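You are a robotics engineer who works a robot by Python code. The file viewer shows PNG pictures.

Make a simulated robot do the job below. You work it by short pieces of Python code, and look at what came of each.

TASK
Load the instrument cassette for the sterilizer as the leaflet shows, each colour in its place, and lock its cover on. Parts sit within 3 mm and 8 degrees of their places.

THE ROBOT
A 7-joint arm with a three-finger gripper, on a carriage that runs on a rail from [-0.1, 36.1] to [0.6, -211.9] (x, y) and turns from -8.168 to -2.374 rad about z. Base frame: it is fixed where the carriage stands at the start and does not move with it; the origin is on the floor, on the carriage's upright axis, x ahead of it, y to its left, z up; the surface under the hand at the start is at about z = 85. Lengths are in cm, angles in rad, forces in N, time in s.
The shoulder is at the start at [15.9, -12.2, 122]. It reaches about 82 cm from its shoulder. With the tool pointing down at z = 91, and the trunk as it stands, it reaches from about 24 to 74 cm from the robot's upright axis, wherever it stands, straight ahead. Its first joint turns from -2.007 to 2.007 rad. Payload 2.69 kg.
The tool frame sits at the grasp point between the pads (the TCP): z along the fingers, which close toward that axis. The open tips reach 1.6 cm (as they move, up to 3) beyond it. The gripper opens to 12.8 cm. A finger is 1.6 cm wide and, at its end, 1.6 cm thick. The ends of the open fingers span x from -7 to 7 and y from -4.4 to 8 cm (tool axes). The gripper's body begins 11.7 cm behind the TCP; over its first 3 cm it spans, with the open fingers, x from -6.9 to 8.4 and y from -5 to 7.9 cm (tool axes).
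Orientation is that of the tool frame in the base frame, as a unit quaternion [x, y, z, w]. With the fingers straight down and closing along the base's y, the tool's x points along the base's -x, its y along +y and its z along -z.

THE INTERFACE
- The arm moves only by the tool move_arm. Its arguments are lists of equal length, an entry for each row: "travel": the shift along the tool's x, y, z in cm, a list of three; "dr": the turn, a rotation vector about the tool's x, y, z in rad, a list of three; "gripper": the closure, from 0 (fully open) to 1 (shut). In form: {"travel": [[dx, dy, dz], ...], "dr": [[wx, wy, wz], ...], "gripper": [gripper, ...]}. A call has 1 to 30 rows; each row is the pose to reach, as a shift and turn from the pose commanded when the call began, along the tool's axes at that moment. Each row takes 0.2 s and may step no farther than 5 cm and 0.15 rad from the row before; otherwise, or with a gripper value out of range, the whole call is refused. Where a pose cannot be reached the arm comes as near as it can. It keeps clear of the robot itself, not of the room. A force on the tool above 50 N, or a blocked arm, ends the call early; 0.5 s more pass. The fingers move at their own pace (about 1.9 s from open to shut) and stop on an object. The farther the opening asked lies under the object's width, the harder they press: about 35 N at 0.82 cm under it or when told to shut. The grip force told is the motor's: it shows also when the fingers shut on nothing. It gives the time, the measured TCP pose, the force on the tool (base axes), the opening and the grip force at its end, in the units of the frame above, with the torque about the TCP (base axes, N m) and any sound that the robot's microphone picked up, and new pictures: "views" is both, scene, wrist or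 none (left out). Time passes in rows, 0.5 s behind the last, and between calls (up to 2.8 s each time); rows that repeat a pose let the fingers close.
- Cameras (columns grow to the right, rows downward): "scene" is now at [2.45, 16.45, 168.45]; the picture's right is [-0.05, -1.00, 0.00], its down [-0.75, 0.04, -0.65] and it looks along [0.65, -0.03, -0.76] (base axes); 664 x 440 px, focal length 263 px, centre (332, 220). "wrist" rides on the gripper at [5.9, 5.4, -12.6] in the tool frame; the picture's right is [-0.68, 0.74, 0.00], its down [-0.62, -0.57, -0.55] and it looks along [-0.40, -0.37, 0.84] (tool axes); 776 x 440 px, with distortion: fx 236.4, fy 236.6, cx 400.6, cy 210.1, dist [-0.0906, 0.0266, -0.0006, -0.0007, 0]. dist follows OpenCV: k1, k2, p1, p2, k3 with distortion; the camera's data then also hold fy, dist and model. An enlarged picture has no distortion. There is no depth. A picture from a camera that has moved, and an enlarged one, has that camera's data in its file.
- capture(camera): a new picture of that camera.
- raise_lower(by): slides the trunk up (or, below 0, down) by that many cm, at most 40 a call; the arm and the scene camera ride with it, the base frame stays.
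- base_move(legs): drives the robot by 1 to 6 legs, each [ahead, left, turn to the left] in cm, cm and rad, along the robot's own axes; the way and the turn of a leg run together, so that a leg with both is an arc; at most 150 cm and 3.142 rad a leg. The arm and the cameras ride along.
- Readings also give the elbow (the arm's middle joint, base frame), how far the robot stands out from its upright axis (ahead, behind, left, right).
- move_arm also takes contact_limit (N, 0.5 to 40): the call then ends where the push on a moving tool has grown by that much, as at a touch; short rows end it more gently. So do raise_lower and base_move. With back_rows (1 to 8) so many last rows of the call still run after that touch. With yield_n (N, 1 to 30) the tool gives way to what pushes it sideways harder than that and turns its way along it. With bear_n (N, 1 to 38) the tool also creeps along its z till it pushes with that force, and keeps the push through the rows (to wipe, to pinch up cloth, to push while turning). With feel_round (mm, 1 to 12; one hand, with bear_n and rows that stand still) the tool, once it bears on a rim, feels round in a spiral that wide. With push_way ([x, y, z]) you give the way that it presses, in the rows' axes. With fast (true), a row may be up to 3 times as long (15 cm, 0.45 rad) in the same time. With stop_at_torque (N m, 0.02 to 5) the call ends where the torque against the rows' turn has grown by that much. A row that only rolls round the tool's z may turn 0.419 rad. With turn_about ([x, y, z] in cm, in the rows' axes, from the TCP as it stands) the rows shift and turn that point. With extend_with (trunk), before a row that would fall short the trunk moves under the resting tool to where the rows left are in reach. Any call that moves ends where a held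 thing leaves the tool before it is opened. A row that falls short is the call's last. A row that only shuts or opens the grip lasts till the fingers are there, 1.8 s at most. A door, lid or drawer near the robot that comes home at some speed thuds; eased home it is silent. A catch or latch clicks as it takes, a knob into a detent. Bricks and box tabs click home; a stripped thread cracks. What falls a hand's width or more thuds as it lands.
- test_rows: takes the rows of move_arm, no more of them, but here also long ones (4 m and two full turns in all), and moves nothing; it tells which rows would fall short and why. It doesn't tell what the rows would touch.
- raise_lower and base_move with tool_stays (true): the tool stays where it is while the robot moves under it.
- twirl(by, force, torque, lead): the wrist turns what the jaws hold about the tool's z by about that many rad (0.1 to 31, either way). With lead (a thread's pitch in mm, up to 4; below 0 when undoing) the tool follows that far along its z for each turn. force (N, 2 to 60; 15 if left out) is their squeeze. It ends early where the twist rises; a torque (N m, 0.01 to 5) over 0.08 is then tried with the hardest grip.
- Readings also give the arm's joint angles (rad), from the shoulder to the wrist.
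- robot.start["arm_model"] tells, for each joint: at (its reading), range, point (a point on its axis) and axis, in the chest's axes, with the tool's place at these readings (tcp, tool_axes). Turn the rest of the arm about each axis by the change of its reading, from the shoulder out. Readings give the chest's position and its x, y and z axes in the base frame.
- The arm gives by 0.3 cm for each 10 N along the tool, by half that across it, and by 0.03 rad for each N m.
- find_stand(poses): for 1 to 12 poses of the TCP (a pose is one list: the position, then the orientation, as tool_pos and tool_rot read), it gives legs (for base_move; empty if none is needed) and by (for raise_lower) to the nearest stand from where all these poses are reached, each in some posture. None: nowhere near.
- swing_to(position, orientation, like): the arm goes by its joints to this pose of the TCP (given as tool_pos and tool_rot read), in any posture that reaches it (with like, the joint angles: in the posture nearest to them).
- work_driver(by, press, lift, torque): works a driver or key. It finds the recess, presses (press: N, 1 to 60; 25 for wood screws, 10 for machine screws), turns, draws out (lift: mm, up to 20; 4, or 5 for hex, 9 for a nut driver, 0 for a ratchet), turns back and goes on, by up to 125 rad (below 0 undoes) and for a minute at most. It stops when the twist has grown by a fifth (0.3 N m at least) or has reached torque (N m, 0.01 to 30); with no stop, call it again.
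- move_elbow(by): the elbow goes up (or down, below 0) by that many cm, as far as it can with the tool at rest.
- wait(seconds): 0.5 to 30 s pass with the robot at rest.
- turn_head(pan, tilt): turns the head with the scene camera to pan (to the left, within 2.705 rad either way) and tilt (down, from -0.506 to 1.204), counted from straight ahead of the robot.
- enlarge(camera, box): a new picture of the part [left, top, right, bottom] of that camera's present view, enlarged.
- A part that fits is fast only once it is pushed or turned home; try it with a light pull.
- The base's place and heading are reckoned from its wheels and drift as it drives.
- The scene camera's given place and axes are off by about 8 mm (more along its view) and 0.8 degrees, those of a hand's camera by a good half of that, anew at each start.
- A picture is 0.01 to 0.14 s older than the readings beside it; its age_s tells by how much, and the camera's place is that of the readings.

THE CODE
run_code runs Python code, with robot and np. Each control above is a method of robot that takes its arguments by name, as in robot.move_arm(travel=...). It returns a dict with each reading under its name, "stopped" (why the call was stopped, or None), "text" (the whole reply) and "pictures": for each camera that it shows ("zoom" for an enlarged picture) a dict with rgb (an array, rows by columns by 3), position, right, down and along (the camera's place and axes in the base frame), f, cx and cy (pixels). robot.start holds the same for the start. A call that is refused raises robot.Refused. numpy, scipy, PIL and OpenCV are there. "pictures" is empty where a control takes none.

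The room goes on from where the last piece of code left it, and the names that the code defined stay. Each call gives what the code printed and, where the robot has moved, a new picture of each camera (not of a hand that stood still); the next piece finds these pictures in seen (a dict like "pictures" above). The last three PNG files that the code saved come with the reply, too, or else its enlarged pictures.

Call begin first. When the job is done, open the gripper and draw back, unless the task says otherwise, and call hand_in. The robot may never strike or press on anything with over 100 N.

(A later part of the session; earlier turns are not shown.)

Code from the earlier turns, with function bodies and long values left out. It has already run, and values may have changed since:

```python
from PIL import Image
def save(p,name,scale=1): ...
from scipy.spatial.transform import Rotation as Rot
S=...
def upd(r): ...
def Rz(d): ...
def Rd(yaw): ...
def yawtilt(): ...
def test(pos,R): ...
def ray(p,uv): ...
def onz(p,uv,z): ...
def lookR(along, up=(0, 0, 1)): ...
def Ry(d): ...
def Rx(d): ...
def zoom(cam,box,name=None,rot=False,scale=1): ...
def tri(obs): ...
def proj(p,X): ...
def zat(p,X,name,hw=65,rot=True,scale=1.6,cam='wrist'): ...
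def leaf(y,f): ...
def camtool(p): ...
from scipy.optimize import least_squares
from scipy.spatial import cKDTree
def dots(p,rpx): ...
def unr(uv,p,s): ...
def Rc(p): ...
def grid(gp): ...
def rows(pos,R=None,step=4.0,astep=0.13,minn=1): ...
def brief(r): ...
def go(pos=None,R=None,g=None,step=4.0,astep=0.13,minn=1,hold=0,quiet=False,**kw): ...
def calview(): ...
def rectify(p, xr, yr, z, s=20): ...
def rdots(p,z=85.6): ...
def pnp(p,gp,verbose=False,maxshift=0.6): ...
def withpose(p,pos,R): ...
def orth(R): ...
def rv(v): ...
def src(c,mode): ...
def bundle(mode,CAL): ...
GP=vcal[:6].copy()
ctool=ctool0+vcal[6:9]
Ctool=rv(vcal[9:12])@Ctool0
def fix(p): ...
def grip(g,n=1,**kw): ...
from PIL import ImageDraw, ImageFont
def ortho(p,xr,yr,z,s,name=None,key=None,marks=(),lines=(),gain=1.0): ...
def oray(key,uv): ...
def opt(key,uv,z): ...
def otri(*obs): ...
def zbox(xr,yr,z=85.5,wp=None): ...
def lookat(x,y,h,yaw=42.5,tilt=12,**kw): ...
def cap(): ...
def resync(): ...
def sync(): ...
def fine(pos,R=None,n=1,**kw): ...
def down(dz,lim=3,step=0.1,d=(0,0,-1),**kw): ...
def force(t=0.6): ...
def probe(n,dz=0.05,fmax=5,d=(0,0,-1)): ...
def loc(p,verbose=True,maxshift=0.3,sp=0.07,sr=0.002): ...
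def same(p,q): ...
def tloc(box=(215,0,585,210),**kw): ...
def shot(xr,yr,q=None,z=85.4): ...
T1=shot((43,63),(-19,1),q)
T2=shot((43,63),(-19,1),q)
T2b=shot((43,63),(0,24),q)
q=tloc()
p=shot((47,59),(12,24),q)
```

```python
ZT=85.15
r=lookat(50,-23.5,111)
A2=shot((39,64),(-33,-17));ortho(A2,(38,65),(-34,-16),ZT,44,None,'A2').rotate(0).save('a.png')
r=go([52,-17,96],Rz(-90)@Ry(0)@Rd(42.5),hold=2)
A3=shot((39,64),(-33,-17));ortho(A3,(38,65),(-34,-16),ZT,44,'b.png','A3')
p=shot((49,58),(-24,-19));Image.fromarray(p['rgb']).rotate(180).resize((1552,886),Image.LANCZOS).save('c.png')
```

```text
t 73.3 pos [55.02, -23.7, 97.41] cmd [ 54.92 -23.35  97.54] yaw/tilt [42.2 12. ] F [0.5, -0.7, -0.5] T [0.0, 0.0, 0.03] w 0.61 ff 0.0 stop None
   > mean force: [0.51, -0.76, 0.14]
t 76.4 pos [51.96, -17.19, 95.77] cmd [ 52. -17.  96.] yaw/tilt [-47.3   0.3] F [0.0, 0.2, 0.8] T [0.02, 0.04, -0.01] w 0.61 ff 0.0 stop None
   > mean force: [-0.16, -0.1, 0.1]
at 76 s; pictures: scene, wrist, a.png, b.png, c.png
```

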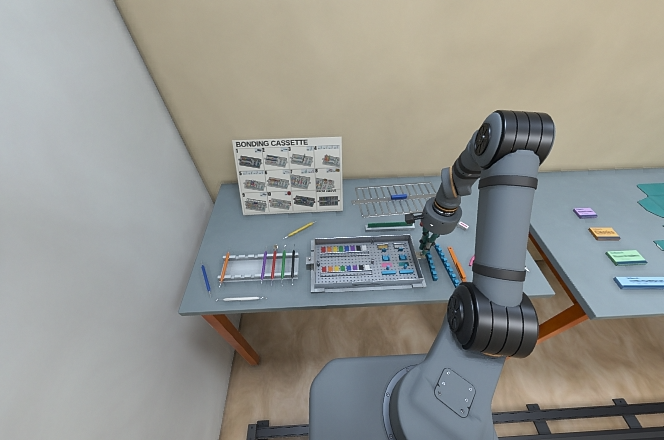

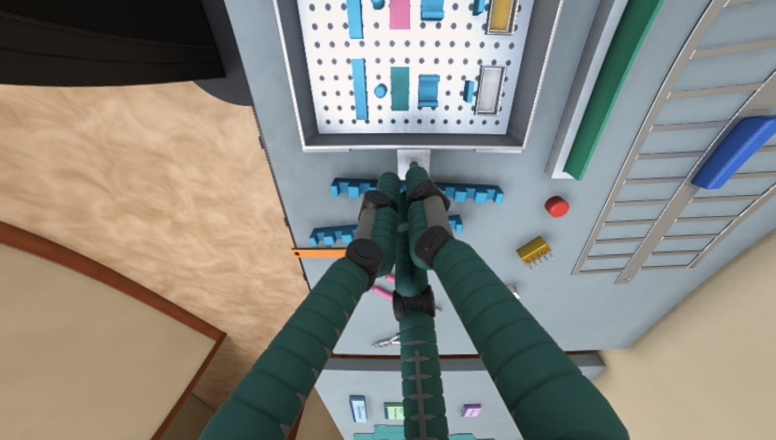

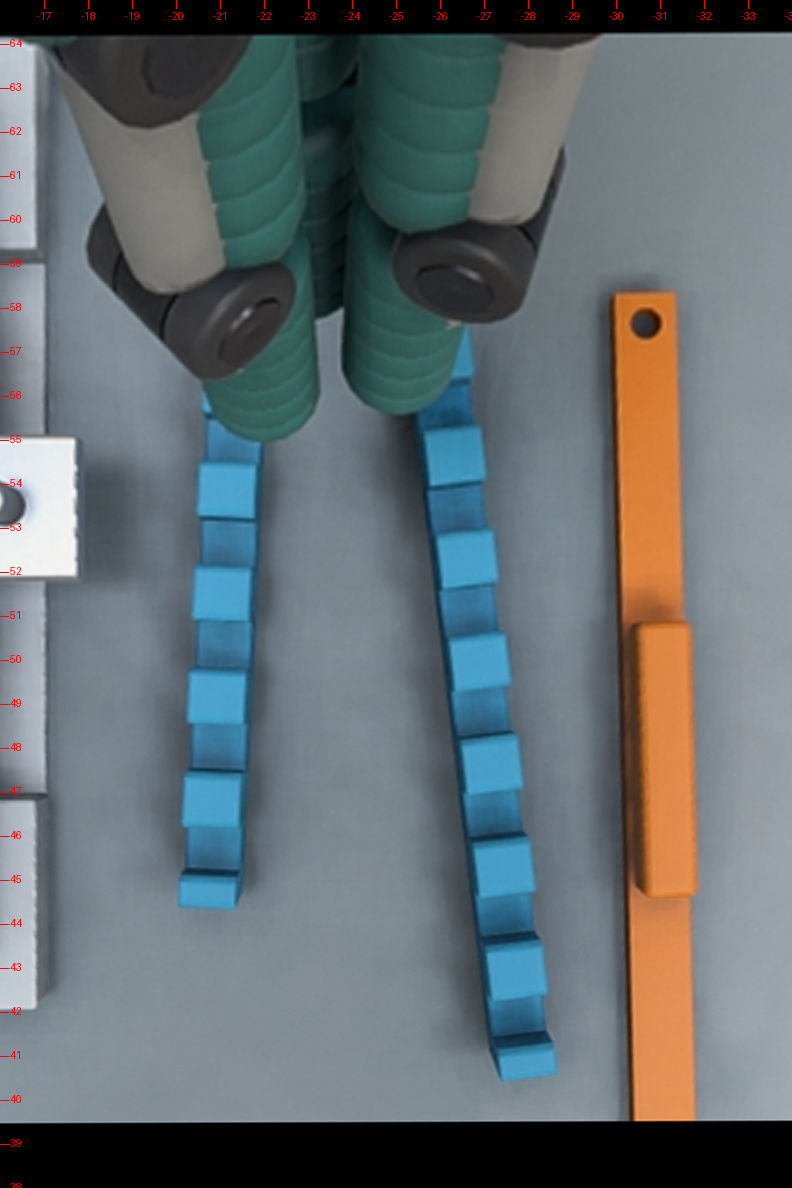

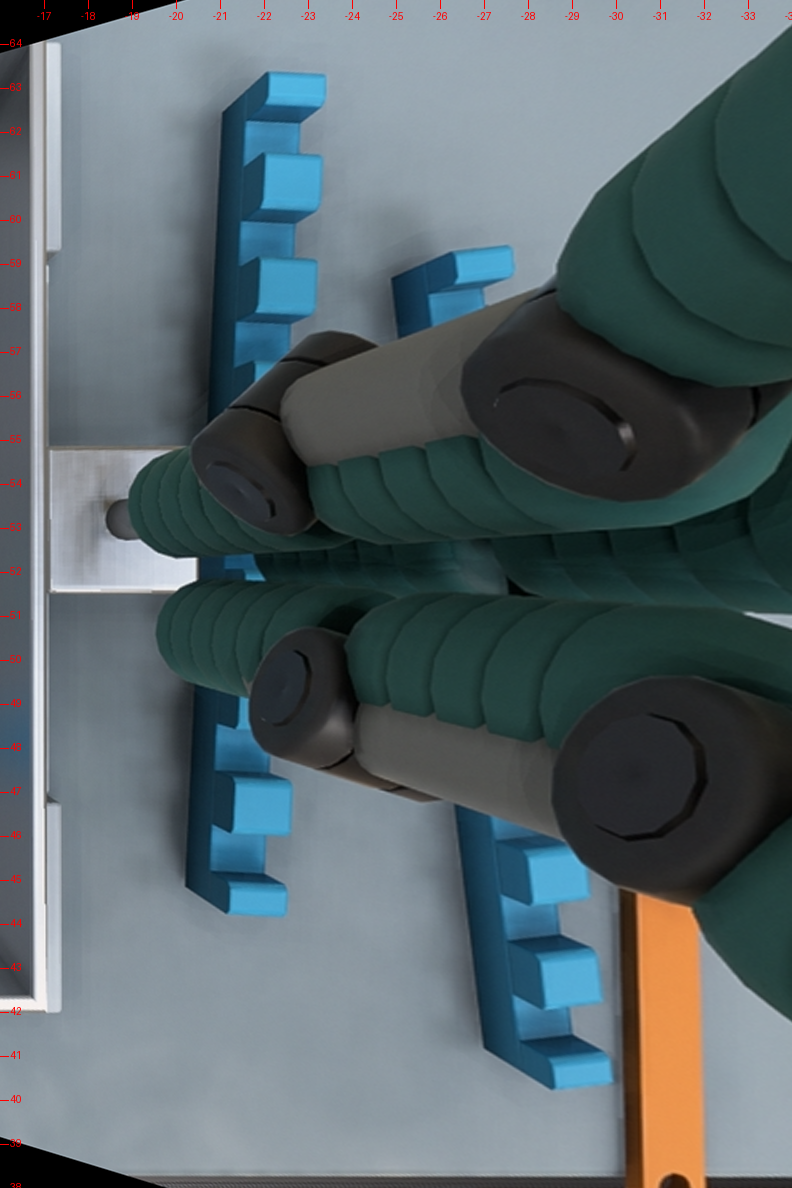

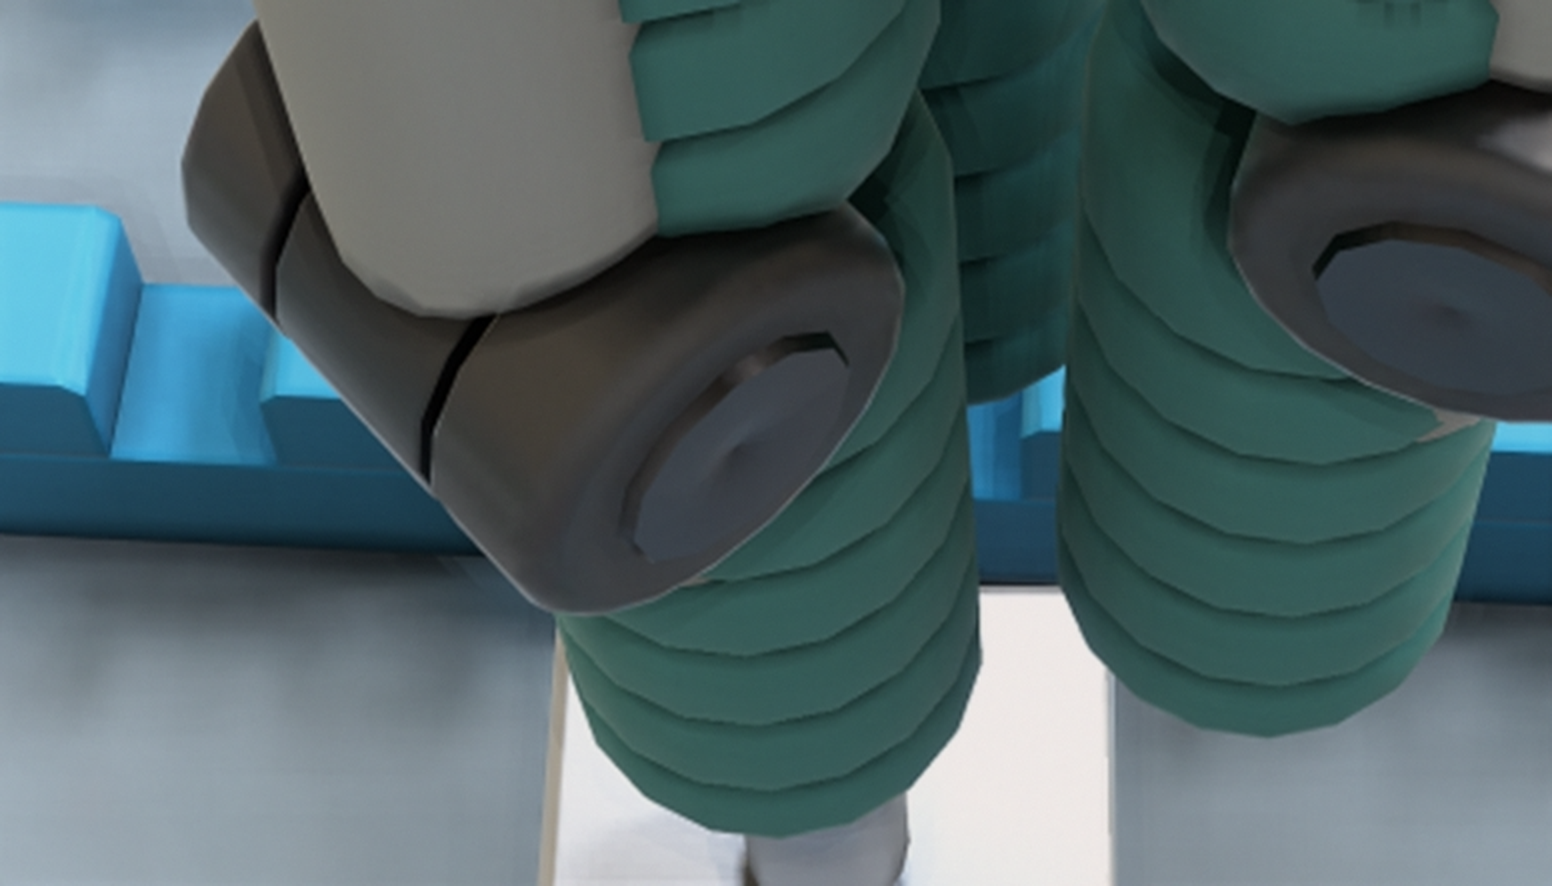

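```python
import os,glob,json
fs=sorted(glob.glob('*_wrist.png'));print(fs[-25:])
print(Image.open(fs[-1]).info)
for n,a,b in [('r1 top',(179,905),(228,913)),('r1 top',(237,907),(286,916)),('r2 top',(503,1079),(554,1088)),('r2 top',(556,1073),(613,1082)),('notch',(189,868),(210,872))]:
    print(n,otri(('A2',a),('A3',b)))
```

```text
[]
Traceback (most recent call last):
  File "code24", line 3, in <module>
    print(Image.open(fs[-1]).info)
                     ~~^^^^
IndexError: list index out of range
at 76 s; pictures: none, as the robot has not moved
```

```python
print(os.getcwd(),sorted(os.listdir('.'))[-60:])
for n,a,b in [('r1 top',(179,905),(228,913)),('r1 top',(237,907),(286,916)),('r2 top',(503,1079),(554,1088)),('r2 top',(556,1073),(613,1082)),('notch',(189,868),(210,872))]:
    print(n,otri(('A2',a),('A3',b)))
```

```text
/workdir/runs/start0 ['.link', '.mark', '.new', '.shown', 'a.png', 'b.png', 'c.png', 'now.json', 'pics', 'printed.txt']
r1 top (array([ 44.82, -20.31,  86.85]), array([0.01, 0.01]))
r1 top (array([ 44.76, -21.54,  86.83]), array([0., 0.]))
r2 top (array([ 41.11, -27.2 ,  86.82]), array([0.01, 0.01]))
r2 top (array([ 41.31, -28.29,  86.98]), array([0.02, 0.02]))
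notch (array([ 45.41, -20.4 ,  85.91]), array([0., 0.]))
at 76 s; pictures: none, as the robot has not moved
```

```python
fs=sorted(glob.glob('pics/*'));print(fs[-45:])
w=[f for f in fs if 'wrist' in f and f.endswith('png')]
print(Image.open(w[-1]).info)
```

```text
['pics/135_zoom.png', 'pics/136_wrist.json', 'pics/136_wrist.png', 'pics/137_zoom.json', 'pics/137_zoom.png', 'pics/138_wrist.json', 'pics/138_wrist.png', 'pics/139_zoom.json', 'pics/139_zoom.png', 'pics/140_scene.json', 'pics/140_scene.png', 'pics/140_wrist.json', 'pics/140_wrist.png', 'pics/142_zoom.json', 'pics/142_zoom.png', 'pics/143_wrist.json', 'pics/143_wrist.png', 'pics/144_zoom.json', 'pics/144_zoom.png', 'pics/145_wrist.json', 'pics/145_wrist.png', 'pics/146_zoom.json', 'pics/146_zoom.png', 'pics/147_scene.json', 'pics/147_scene.png', 'pics/147_wrist.json', 'pics/147_wrist.png', 'pics/148_wrist.json', 'pics/148_wrist.png', 'pics/149_wrist.json', 'pics/149_wrist.png', 'pics/150_zoom.json', 'pics/150_zoom.png', 'pics/152_wrist.json', 'pics/152_wrist.png', 'pics/153_zoom.json', 'pics/153_zoom.png', 'pics/154_wrist.json', 'pics/154_wrist.png', 'pics/155_zoom.json', 'pics/155_zoom.png', 'pics/156_scene.json', 'pics/156_scene.png', 'pics/156_wrist.json', 'pics/156_wrist.png']
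{}
at 76 s; pictures: none, as the robot has not moved
```

```python
print(open('pics/156_wrist.json').read())
def loadpic(f):
    j=json.load(open(f.replace('.png','.json')));p={k:(np.array(v) if isinstance(v,list) else v) for k,v in j.items()};p['rgb']=np.array(Image.open(f).convert('RGB'));return p
print([f[5:8] for f in w][-32:])
ims=[]
for n in ['101','130','133','138','140','147','148','156']:
    f=min(w,key=lambda f:abs(int(f[5:8])-int(n)));p=fix(loadpic(f));print(f,p['tp'])
    ims.append(np.array(ortho(p,(34,66),(-36,-24),85.4,16)))
Image.fromarray(np.hstack(ims)).save('a.png')
```

```text
{"position": [52.13, -9.12, 108.37], "right": [1.0, 0.0017, 0.0017], "down": [0.0005, -0.8377, 0.5461], "along": [0.0024, -0.5461, -0.8377], "f": 236.4, "cx": 400.6, "cy": 210.1, "fy": 236.6, "dist": [-0.0906, 0.0266, -0.0006, -0.0007, 0], "model": "radial", "age_s": 0.091}
['093', '096', '099', '101', '102', '104', '107', '109', '112', '113', '115', '116', '118', '120', '122', '124', '126', '128', '130', '132', '134', '136', '138', '140', '143', '145', '147', '148', '149', '152', '154', '156']
pics/101_wrist.png [ 60.241 -29.494 106.544]
pics/130_wrist.png [56.836 -8.862 98.431]
pics/132_wrist.png [56.836 -8.862 98.431]
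pics/138_wrist.png [59.853  5.033 97.558]
pics/140_wrist.png [59.853  5.033 97.558]
pics/147_wrist.png [45.7   8.88 97.14]
pics/148_wrist.png [ 55.043 -23.491  97.485]
pics/156_wrist.png [ 52.16  -17.078  95.745]
at 76 s; pictures: a.png
```

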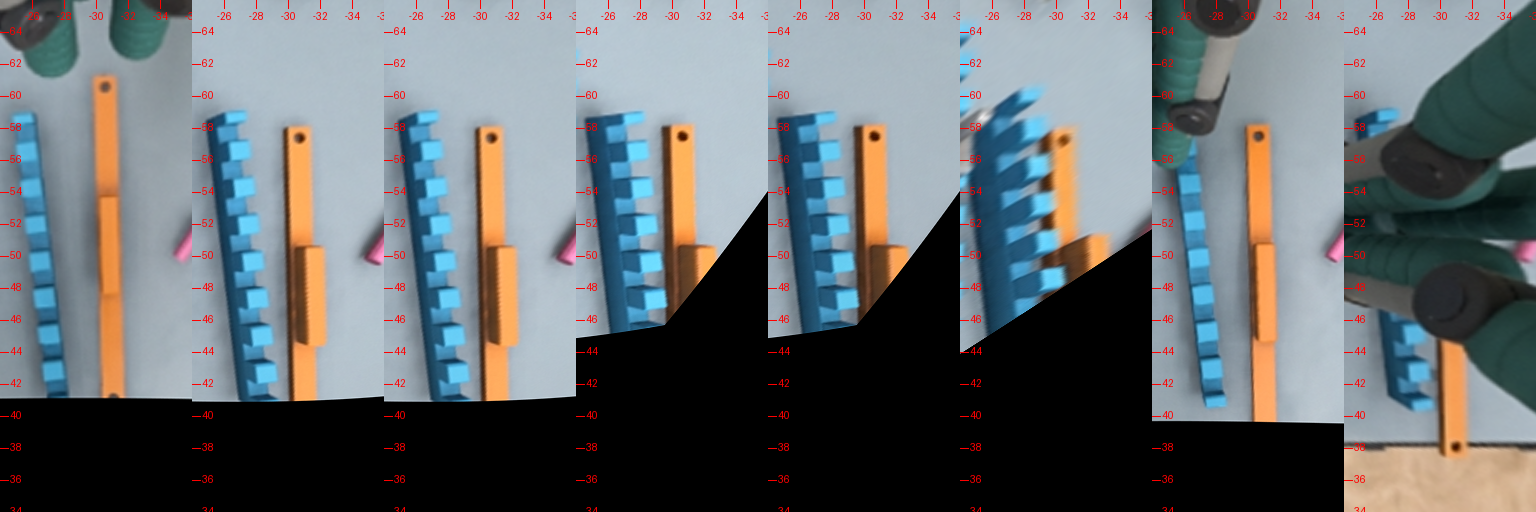

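```python
ims=[]
for n in ['102','104','107','109','112','116','126','128']:
    f='pics/%s_wrist.png'%n;p=fix(loadpic(f));print(f,p['tp'])
    ims.append(np.array(ortho(p,(44,66),(-36,-24),85.4,16)))
Image.fromarray(np.hstack(ims)).save('a.png')
ims=[]
for f in sorted(glob.glob('pics/*scene.png'))[-7:]:
    print(f);ims.append(np.array(Image.open(f).convert('RGB').crop((420,220,490,305)).resize((210,255),Image.LANCZOS)))
Image.fromarray(np.hstack(ims)).save('b.png')
```

```text
pics/102_wrist.png [ 60.241 -29.494 106.544]
pics/104_wrist.png [ 60.241 -29.494 106.544]
pics/107_wrist.png [ 62.259 -34.824  90.097]
pics/109_wrist.png [ 62.06  -35.119  90.053]
pics/112_wrist.png [ 61.825 -35.007  88.103]
pics/116_wrist.png [ 61.835 -35.022  88.106]
pics/126_wrist.png [ 61.911 -35.12   88.044]
pics/128_wrist.png [ 62.012 -34.989  89.36 ]
pics/099_scene.png
pics/104_scene.png
pics/116_scene.png
pics/128_scene.png
pics/140_scene.png
pics/147_scene.png
pics/156_scene.png
at 76 s; pictures: a.png, b.png
```

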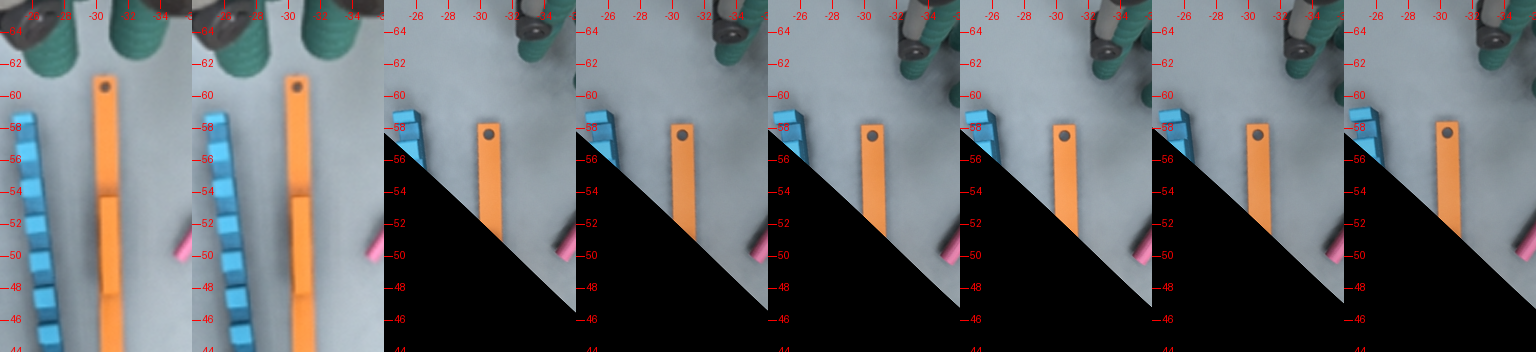

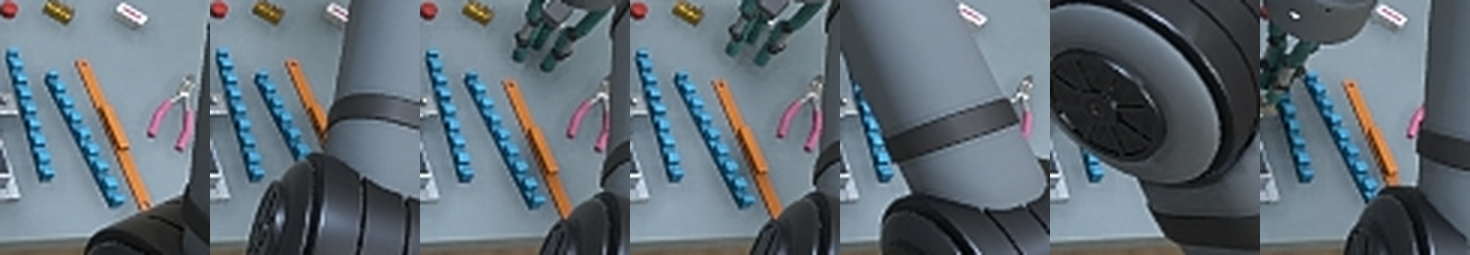

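```python
def G_(w): return float(np.clip(1-w/12.8,0,1))
def tip(w):
    r=w/2+0.8; return 3.03-(6.3-np.sqrt(6.3**2-(r-3.4)**2))
def wbar(b): return 2*((b+1.6)/1.5-0.8)   # opening when holding a bar of width b
def obar(b): return 0.25*(b+1.6)/1.5
def boxl(c,R,size):
    h=np.array(size)/2;P=lambda a,b,d:np.array(c)+R@(h*[a,b,d])
    L=[[P(-1,-1,d),P(1,-1,d),P(1,1,d),P(-1,1,d),P(-1,-1,d)] for d in(-1,1)]
    return L+[[P(a,b,-1),P(a,b,1)] for a in(-1,1) for b in(-1,1)]
def circ(c,r,R=np.eye(3),n=24): return [np.array(c)+R@[r*np.cos(t),r*np.sin(t),0] for t in np.linspace(0,2*np.pi,n+1)]
def fingl(q,w):
    r=w/2+0.8;return [circ(q['tp']+q['tR']@[r*np.cos(a),r*np.sin(a),tip(w)-0.1],0.8,q['tR']) for a in np.radians([90,210,330])]
def show(p,name,lines=(),scale=2,rot=False,key=None,col=(255,0,255)):
    im=Image.fromarray(np.asarray(p['rgb']).astype(np.uint8));im=im.resize((int(im.width*scale),int(im.height*scale)),Image.LANCZOS);d=ImageDraw.Draw(im)
    for L in lines: d.line([tuple((u+0.5)*scale-0.5) for u in proj(p,L)],fill=col)
    if rot: im=im.rotate(180)
    if name: im.save(name)
    if key: PV[key]=(p,scale,rot)
    return im
PV={}
_oray=oray
def oray(key,uv):
    if key in PV:
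        p,s,rot=PV[key];uv=np.array(uv,float)
        if rot: H,W=p['rgb'].shape[:2];uv=np.array([int(W*s)-1,int(H*s)-1])-uv
        return p['position'],ray(p,(uv+0.5)/s-0.5)[0]
    return _oray(key,uv)
def zpts(X,q=None,m=8):
    if q is None: q=cap()
    wp=dict(q);wp.update(f=236.4,fy=236.6,cx=400.6,cy=210.1,dist=np.array([-0.0906,0.0266,-0.0006,-0.0007,0]))
    uv=proj(wp,X);lo=np.clip(uv.min(0)-m,0,[775,439]);hi=np.clip(uv.max(0)+m,0,[775,439])
    return same(fix(zoom('wrist',[*lo,*hi])),q)
c2=np.array([49.98,-26.65,ZT+0.85]);a2=6.9;R=Rd(a2)
P=c2-obar(1.2)*R[:,1];P[2]=ZT+0.7+tip(wbar(1.2));print(P)
r=go([50,-26,96],R,g=G_(3.6))
r=fine(P+[0,0,2.0],R)
q=cap();L=boxl(c2,Rz(a2),(17.6,1.2,1.7));p=zpts(np.vstack(L),q)
show(p,'a.png',L+fingl(q,3.6))
```

```text
[ 50.036 -27.113  88.691]
t 78.5 pos [50.1, -26.34, 95.96] cmd [ 50. -26.  96.] yaw/tilt [7.3 0.5] F [-0.3, -0.9, -0.4] T [0.02, -0.02, 0.02] w 3.57 ff 0.1 stop None
at [ 50.086 -27.266  90.63 ] rot err [-0.224 -0.283  0.23 ] F [-0.2, 0.5, -1.1] w 3.57 ff 0.1
at 80 s; pictures: scene, wrist, a.png
```

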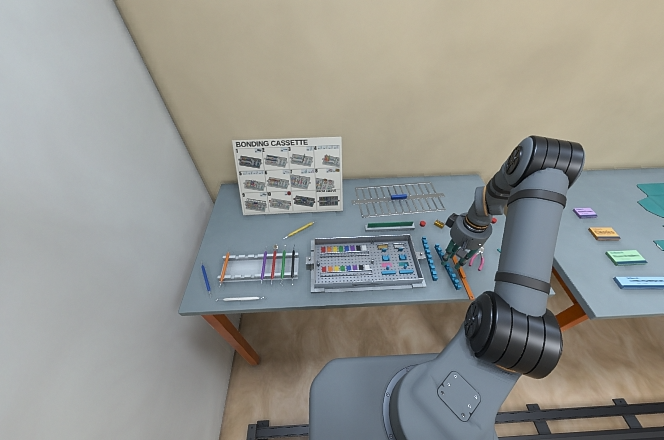

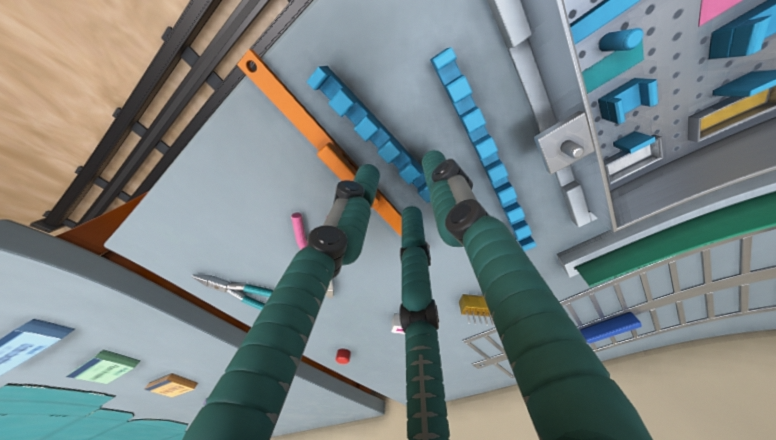

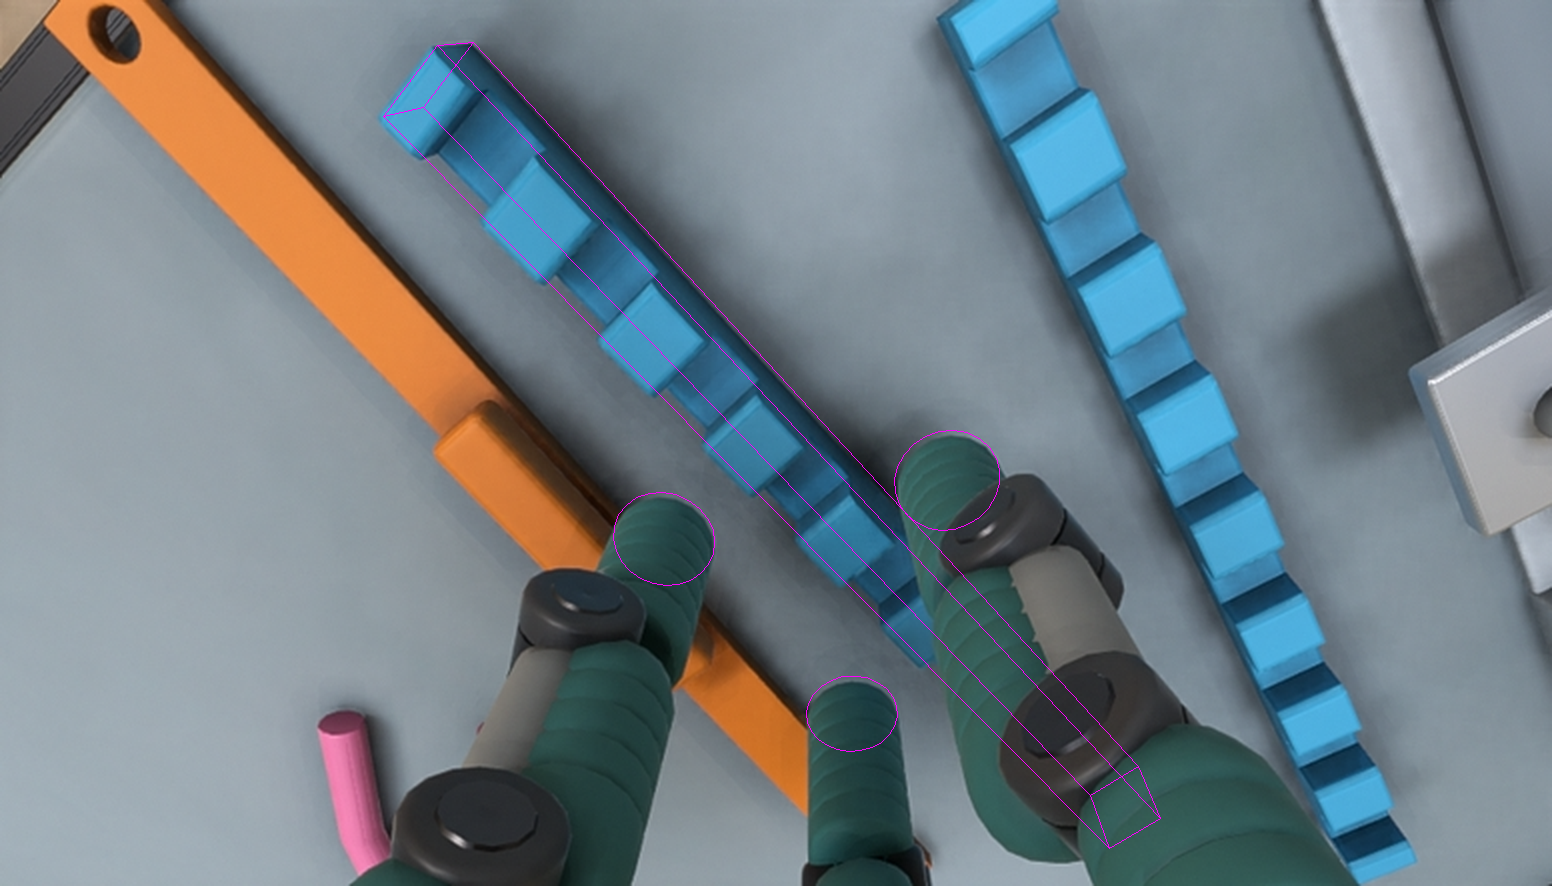

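```python
r=go(P+[0,0.08,0],R,step=0.5,contact_limit=5)
q=cap();print(q['tp'])
r=grip(G_(1.7),3);brief(r);q0=cap();print(q0['tp'],force())
r=go(S['cp']+[0,0,2],step=0.7)
q=cap();Xh=q0['tR'].T@(c2-q0['tp']);print(Xh)
L=boxl(q['tp']+q['tR']@[0,obar(1.2),Xh[2]],q['tR'],(17.6,1.2,1.7));p=zpts(np.vstack(L),q)
show(p,'a.png',L+fingl(q,r['gripper_width']))
```

```text
t 81.2 pos [49.99, -27.17, 88.73] cmd [ 50.04 -27.03  88.69] yaw/tilt [7.2 0.3] F [0.7, -0.4, 0.1] T [-0.05, 0.0, -0.01] w 3.57 ff 0.0 stop None
[ 50.002 -27.11   88.699]
t 82.4 pos [49.92, -27.13, 88.73] cmd [ 50.04 -27.03  88.69] yaw/tilt [7.2 0.3] F [0.6, -0.2, -0.1] T [-0.03, 0.03, -0.01] w 2.09 ff 12.7 stop None
   > mean force: [-0.04, 0.33, -0.07]
[ 49.859 -27.098  88.695] [ 0.49  0.08 -0.16]
t 84.0 pos [49.86, -27.12, 90.72] cmd [ 50.04 -27.03  90.69] yaw/tilt [7.2 0.3] F [0.1, -0.5, -0.6] T [-0.01, 0.0, -0.01] w 2.09 ff 12.2 stop None
[-0.166  0.44   2.693]
at 84 s; pictures: scene, wrist, a.png
```

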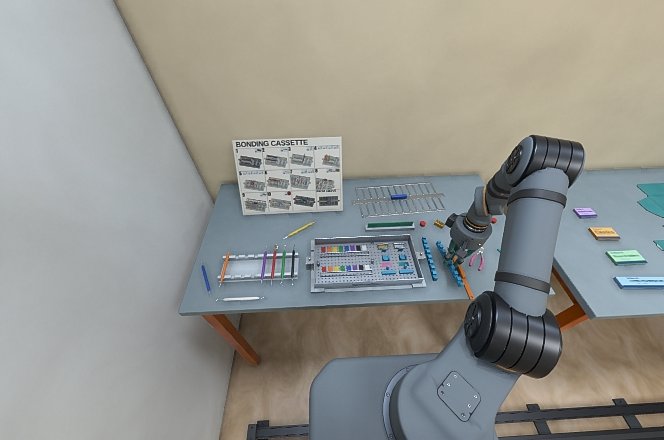

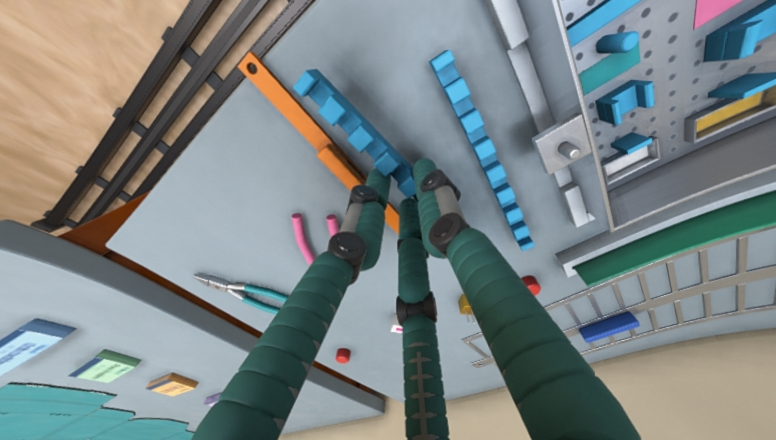

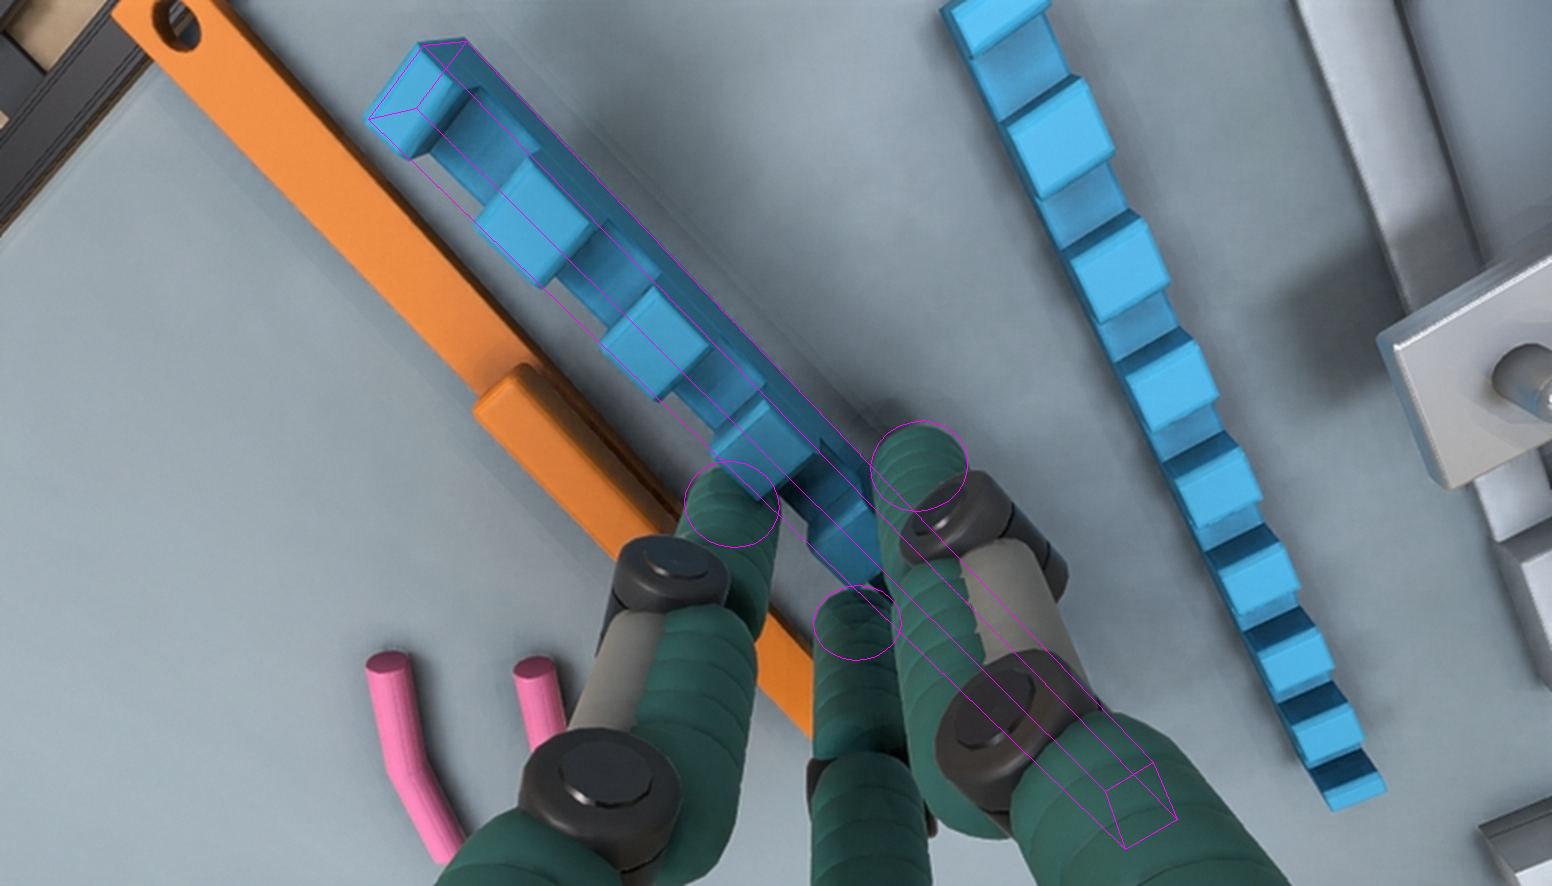

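```python
def rerr(q,R): return np.degrees(Rot.from_matrix(q['tR']@R.T).as_rotvec())
def servo(pos,R,n=4,tol=0.04,atol=0.15,gain=0.8,ref=None,lf=None,**kw):
    # ref: point in tool frame whose position error counts
    pos=np.array(pos,float);ref=np.zeros(3) if ref is None else np.array(ref,float)
    for i in range(n+1):
        q=(lf or (lambda:tloc(verbose=False,**kw)))()
        e=q['tp']+q['tR']@ref-pos-R@ref;a=rerr(q,R)
        print('  servo',i,'err',np.round(e,3),'rot',np.round(a,2),'nd',q.get('nd'))
        if (np.abs(e[:2]).max()<tol and abs(e[2])<2.5*tol and np.abs(a).max()<atol*np.array(1) *1.0+0.1 and abs(a[2])<atol) or i==n: break
        dR=rv(-np.radians(a)*gain);Rn=dR@S['cR']
        r=go(S['cp']-gain*e+(S['cR']-Rn)@ref,Rn,quiet=True,hold=1)
        if r.get('bad'): break
    return q
r=go(S['cp']+[0,0,6.5])
hr=np.array([0.03,obar(1.2),2.693]);R=Rd(90)
cs=np.array([56.83,9.33,85.4+0.85]);P=cs-R@hr;print(P)
r=go(P+[0,0,8],R,step=3)
r=go(P+[0,0,1.2],R,step=1.5)
q=servo(P+[0,0,0.9],R,ref=hr)
L=boxl(q['tp']+q['tR']@hr,q['tR'],(17.6,1.2,1.7));p=zpts(boxl(cs-[0,6,0],np.eye(3),(2,7,2))[0]+boxl(cs-[0,6,0],np.eye(3),(2,7,2))[1],q)
show(p,'a.png',L+boxl(cs-[0,0,0.6],R,(17.85,1.35,0.5)))
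```

```text
t 84.8 pos [50.02, -27.0, 97.14] cmd [ 50.04 -27.03  97.19] yaw/tilt [7.2 0.3] F [0.5, 0.3, 0.0] T [0.03, 0.02, 0.01] w 2.09 ff 12.7 stop None
[57.297  9.36  88.943]
t 87.8 pos [57.21, 9.42, 96.64] cmd [57.3   9.36 96.94] yaw/tilt [90.3  0.3] F [-0.1, 0.6, -0.9] T [0.0, 0.04, 0.04] w 2.09 ff 12.7 stop None
t 89.3 pos [57.07, 9.24, 90.14] cmd [57.3   9.36 90.14] yaw/tilt [90.2  0.5] F [-0.2, -0.6, -0.1] T [-0.01, 0.02, 0.01] w 2.09 ff 12.6 stop None
  servo 0 err [-0.154 -0.051  0.235] rot [-0.09 -0.31  0.09] nd 102
  servo 1 err [-0.101 -0.078 -0.007] rot [-0.1  -0.22  0.12] nd 104
  servo 2 err [ 0.107  0.03  -0.004] rot [-0.07  0.29  0.09] nd 102
  servo 3 err [ 0.023  0.035 -0.028] rot [-0.07  0.24  0.12] nd 101
at 91 s; pictures: scene, wrist, a.png
```

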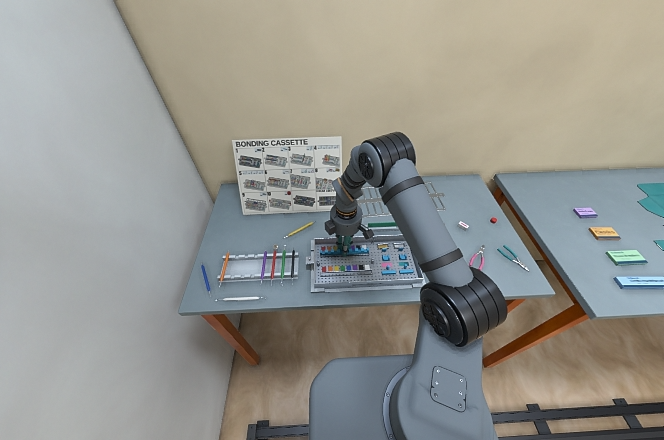

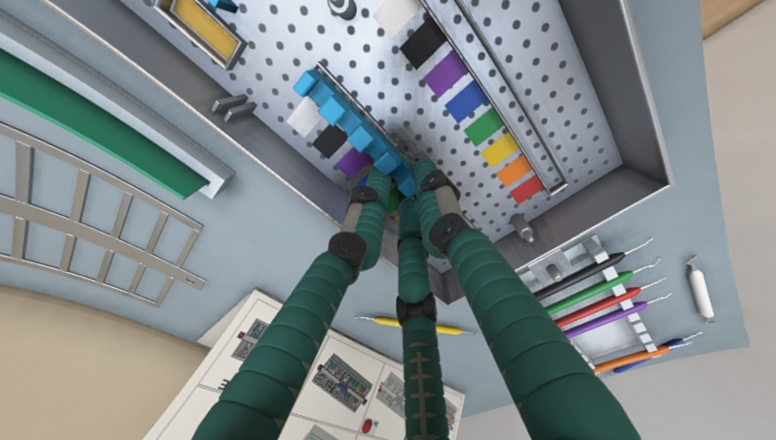

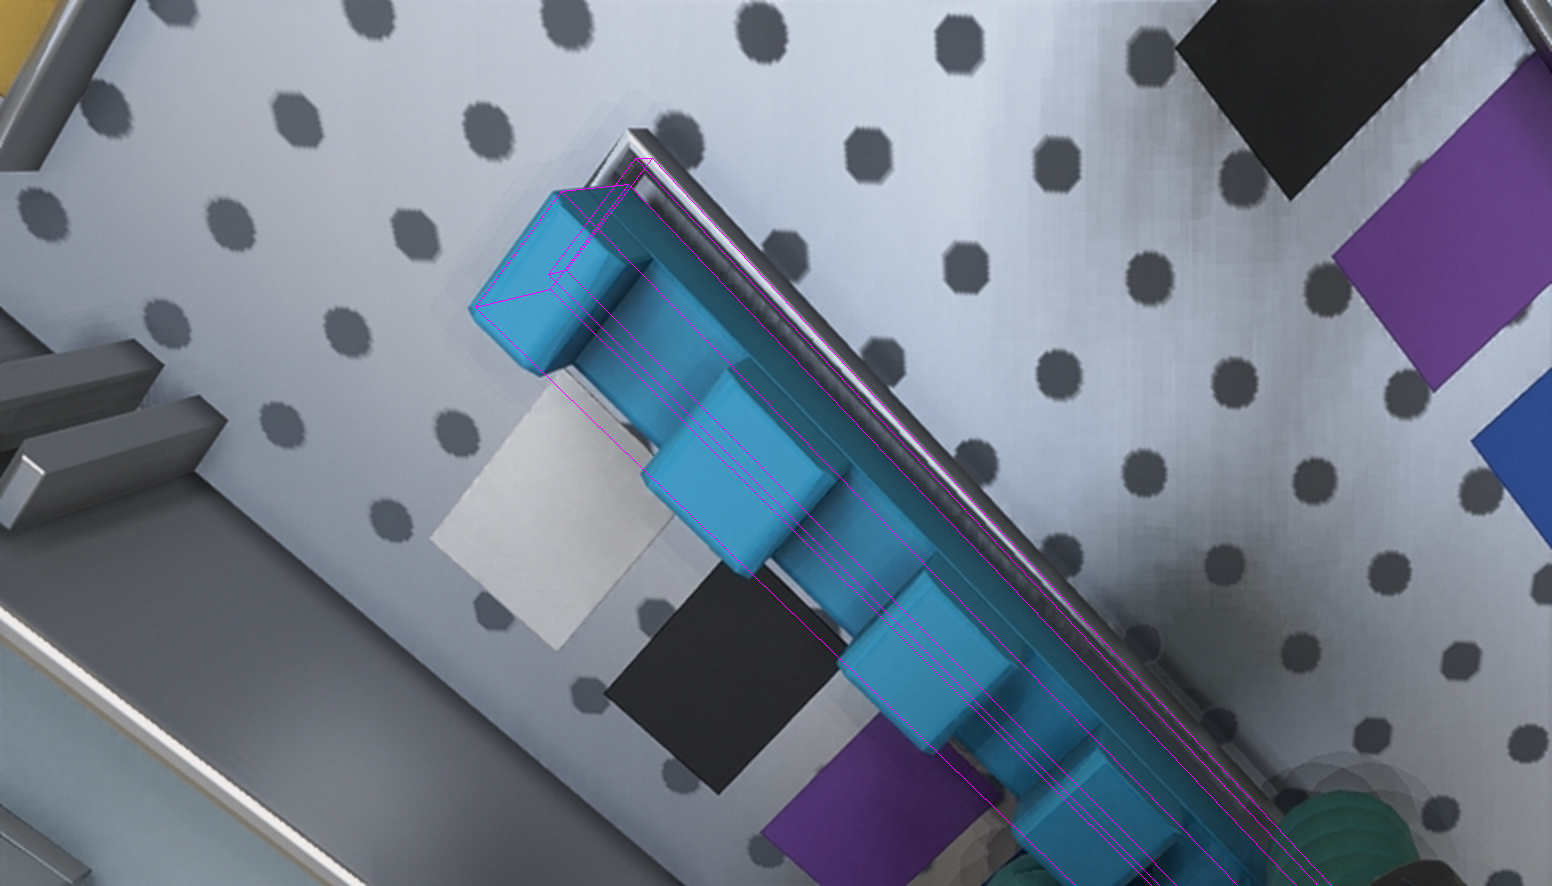

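```python
def sync(): 
    resync()
def seat(dz,lim=4,step=0.08,ref=None,**kw):
    r=go(S['cp']-[0,0,dz],step=step,contact_limit=lim,quiet=True)
    q=tloc(**kw);F=force()
    if ref is not None: print('ref at',q['tp']+q['tR']@np.array(ref),'F',F,'T',S['last']['ft_torque'])
    return q
q=seat(1.1,4,ref=hr);print(cs)
L=boxl(cs,R,(17.6,1.2,1.7));p=zpts(boxl(cs-[0,6,0],np.eye(3),(2,7,2))[0]+boxl(cs-[0,6,0],np.eye(3),(2,7,2))[1],q)
show(p,'a.png',L)
```

```text
t 94.3 pos [57.09, 9.16, 88.98] cmd [57.42  9.43 88.86] yaw/tilt [90.   0.2] F [0.1, -3.4, 1.0] T [0.06, 0.0, 0.01] w 2.09 ff 12.4 stop stopped in row 14: the force on the tool changed by as much as was asked; the commanded pose now lies on the row's line, as far along as the tool got
   > heard: snap
   > stopped in row 14: the force on the tool changed by as much as was asked; the commanded pose now lies on the row's line, as far along as the tool got
loc n 102 93 med 0.011 tp [57.269  9.331 89.042] dpos [-0.016 -0.037  0.053] drot [-0.12  0.08  0.05]
ref at [56.81   9.297 86.347] F [-0.05 -2.98  0.11] T [0.05, 0.02, 0.0]
[56.83  9.33 86.25]
at 95 s; pictures: scene, wrist, a.png
```

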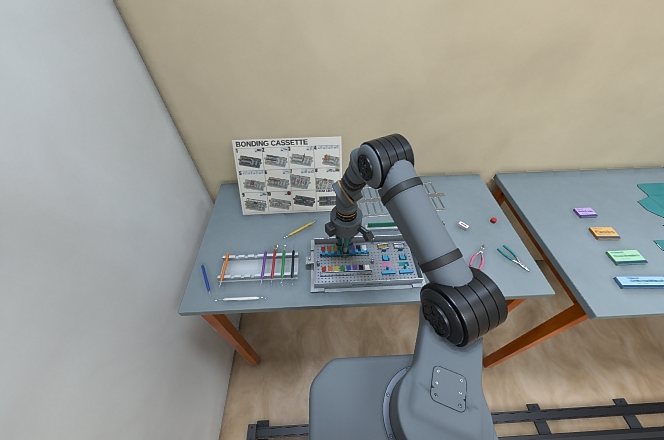

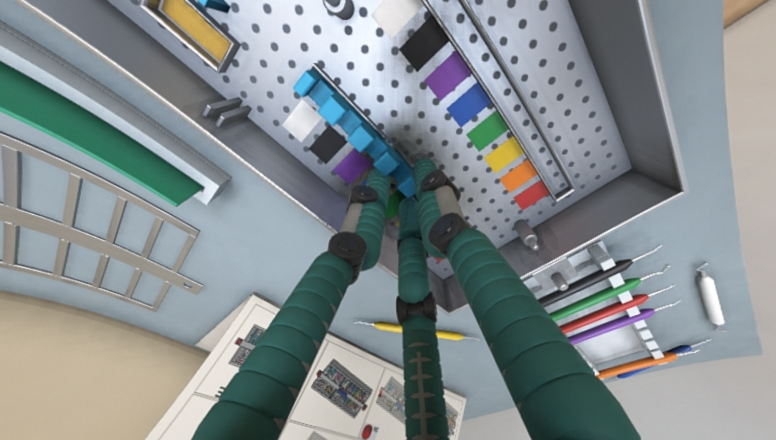

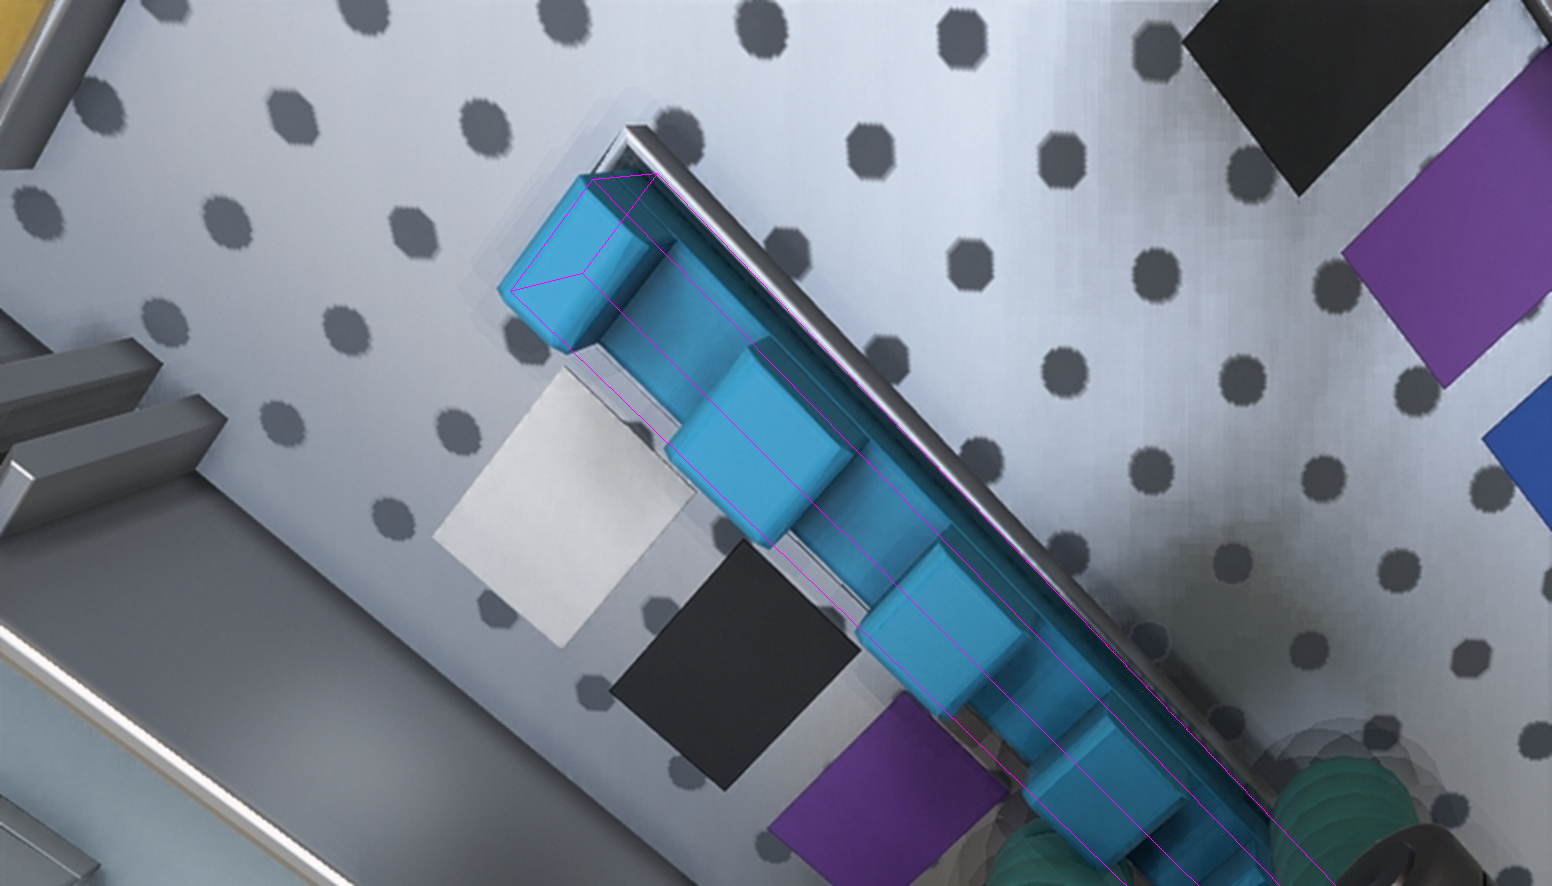

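```python
def probe(n,dz=0.05,fmax=5,d=(0,0,-1),ref=None,lc=True):
    d=np.array(d,float)
    for i in range(n):
        r=go(S['cp']+d*dz,quiet=True,hold=3);q=tloc(verbose=False) if lc else cap();F=np.array(r['mean force'])
        X=q['tp'] if ref is None else q['tp']+q['tR']@np.array(ref)
        print('cmd',np.round(S['cp'],2),'at',np.round(X,2),'F',F,'T',r['ft_torque'],[l for l in r['text'].split('\n') if 'heard' in l])
        if -F@d>fmax or r.get('bad'): break
    return q
q=probe(6,0.08,7,ref=hr)
q=probe(6,0.1,2.5,d=(0,0,1),ref=hr)
```

```text
cmd [57.28  9.37 88.91] at [56.81  9.3  86.35] F [ 0.02 -2.35  0.37] T [0.01, -0.03, -0.05] []
cmd [57.28  9.37 88.83] at [56.81  9.3  86.35] F [ 0.12 -2.61  2.51] T [0.01, 0.0, 0.02] []
cmd [57.28  9.37 88.75] at [56.81  9.3  86.35] F [ 0.08 -1.2   5.07] T [-0.01, 0.01, -0.01] []
cmd [57.28  9.37 88.67] at [56.81  9.3  86.35] F [-0.62 -1.45  7.53] T [0.03, 0.07, 0.01] []
cmd [57.28  9.37 88.77] at [56.81  9.3  86.35] F [-0.47 -2.75  4.65] T [0.03, 0.0, 0.03] []
cmd [57.28  9.37 88.87] at [56.81  9.3  86.35] F [-0.08 -1.13  2.73] T [0.03, -0.02, -0.01] []
cmd [57.28  9.37 88.97] at [56.81  9.3  86.35] F [ 0.16 -0.53 -0.09] T [0.01, -0.03, 0.0] []
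cmd [57.28  9.37 89.07] at [56.81  9.3  86.35] F [-1.99  0.23 -2.83] T [0.07, 0.05, -0.05] []
at 102 s; pictures: scene, wrist, 203_zoom.png, 205_zoom.png, 207_zoom.png
```

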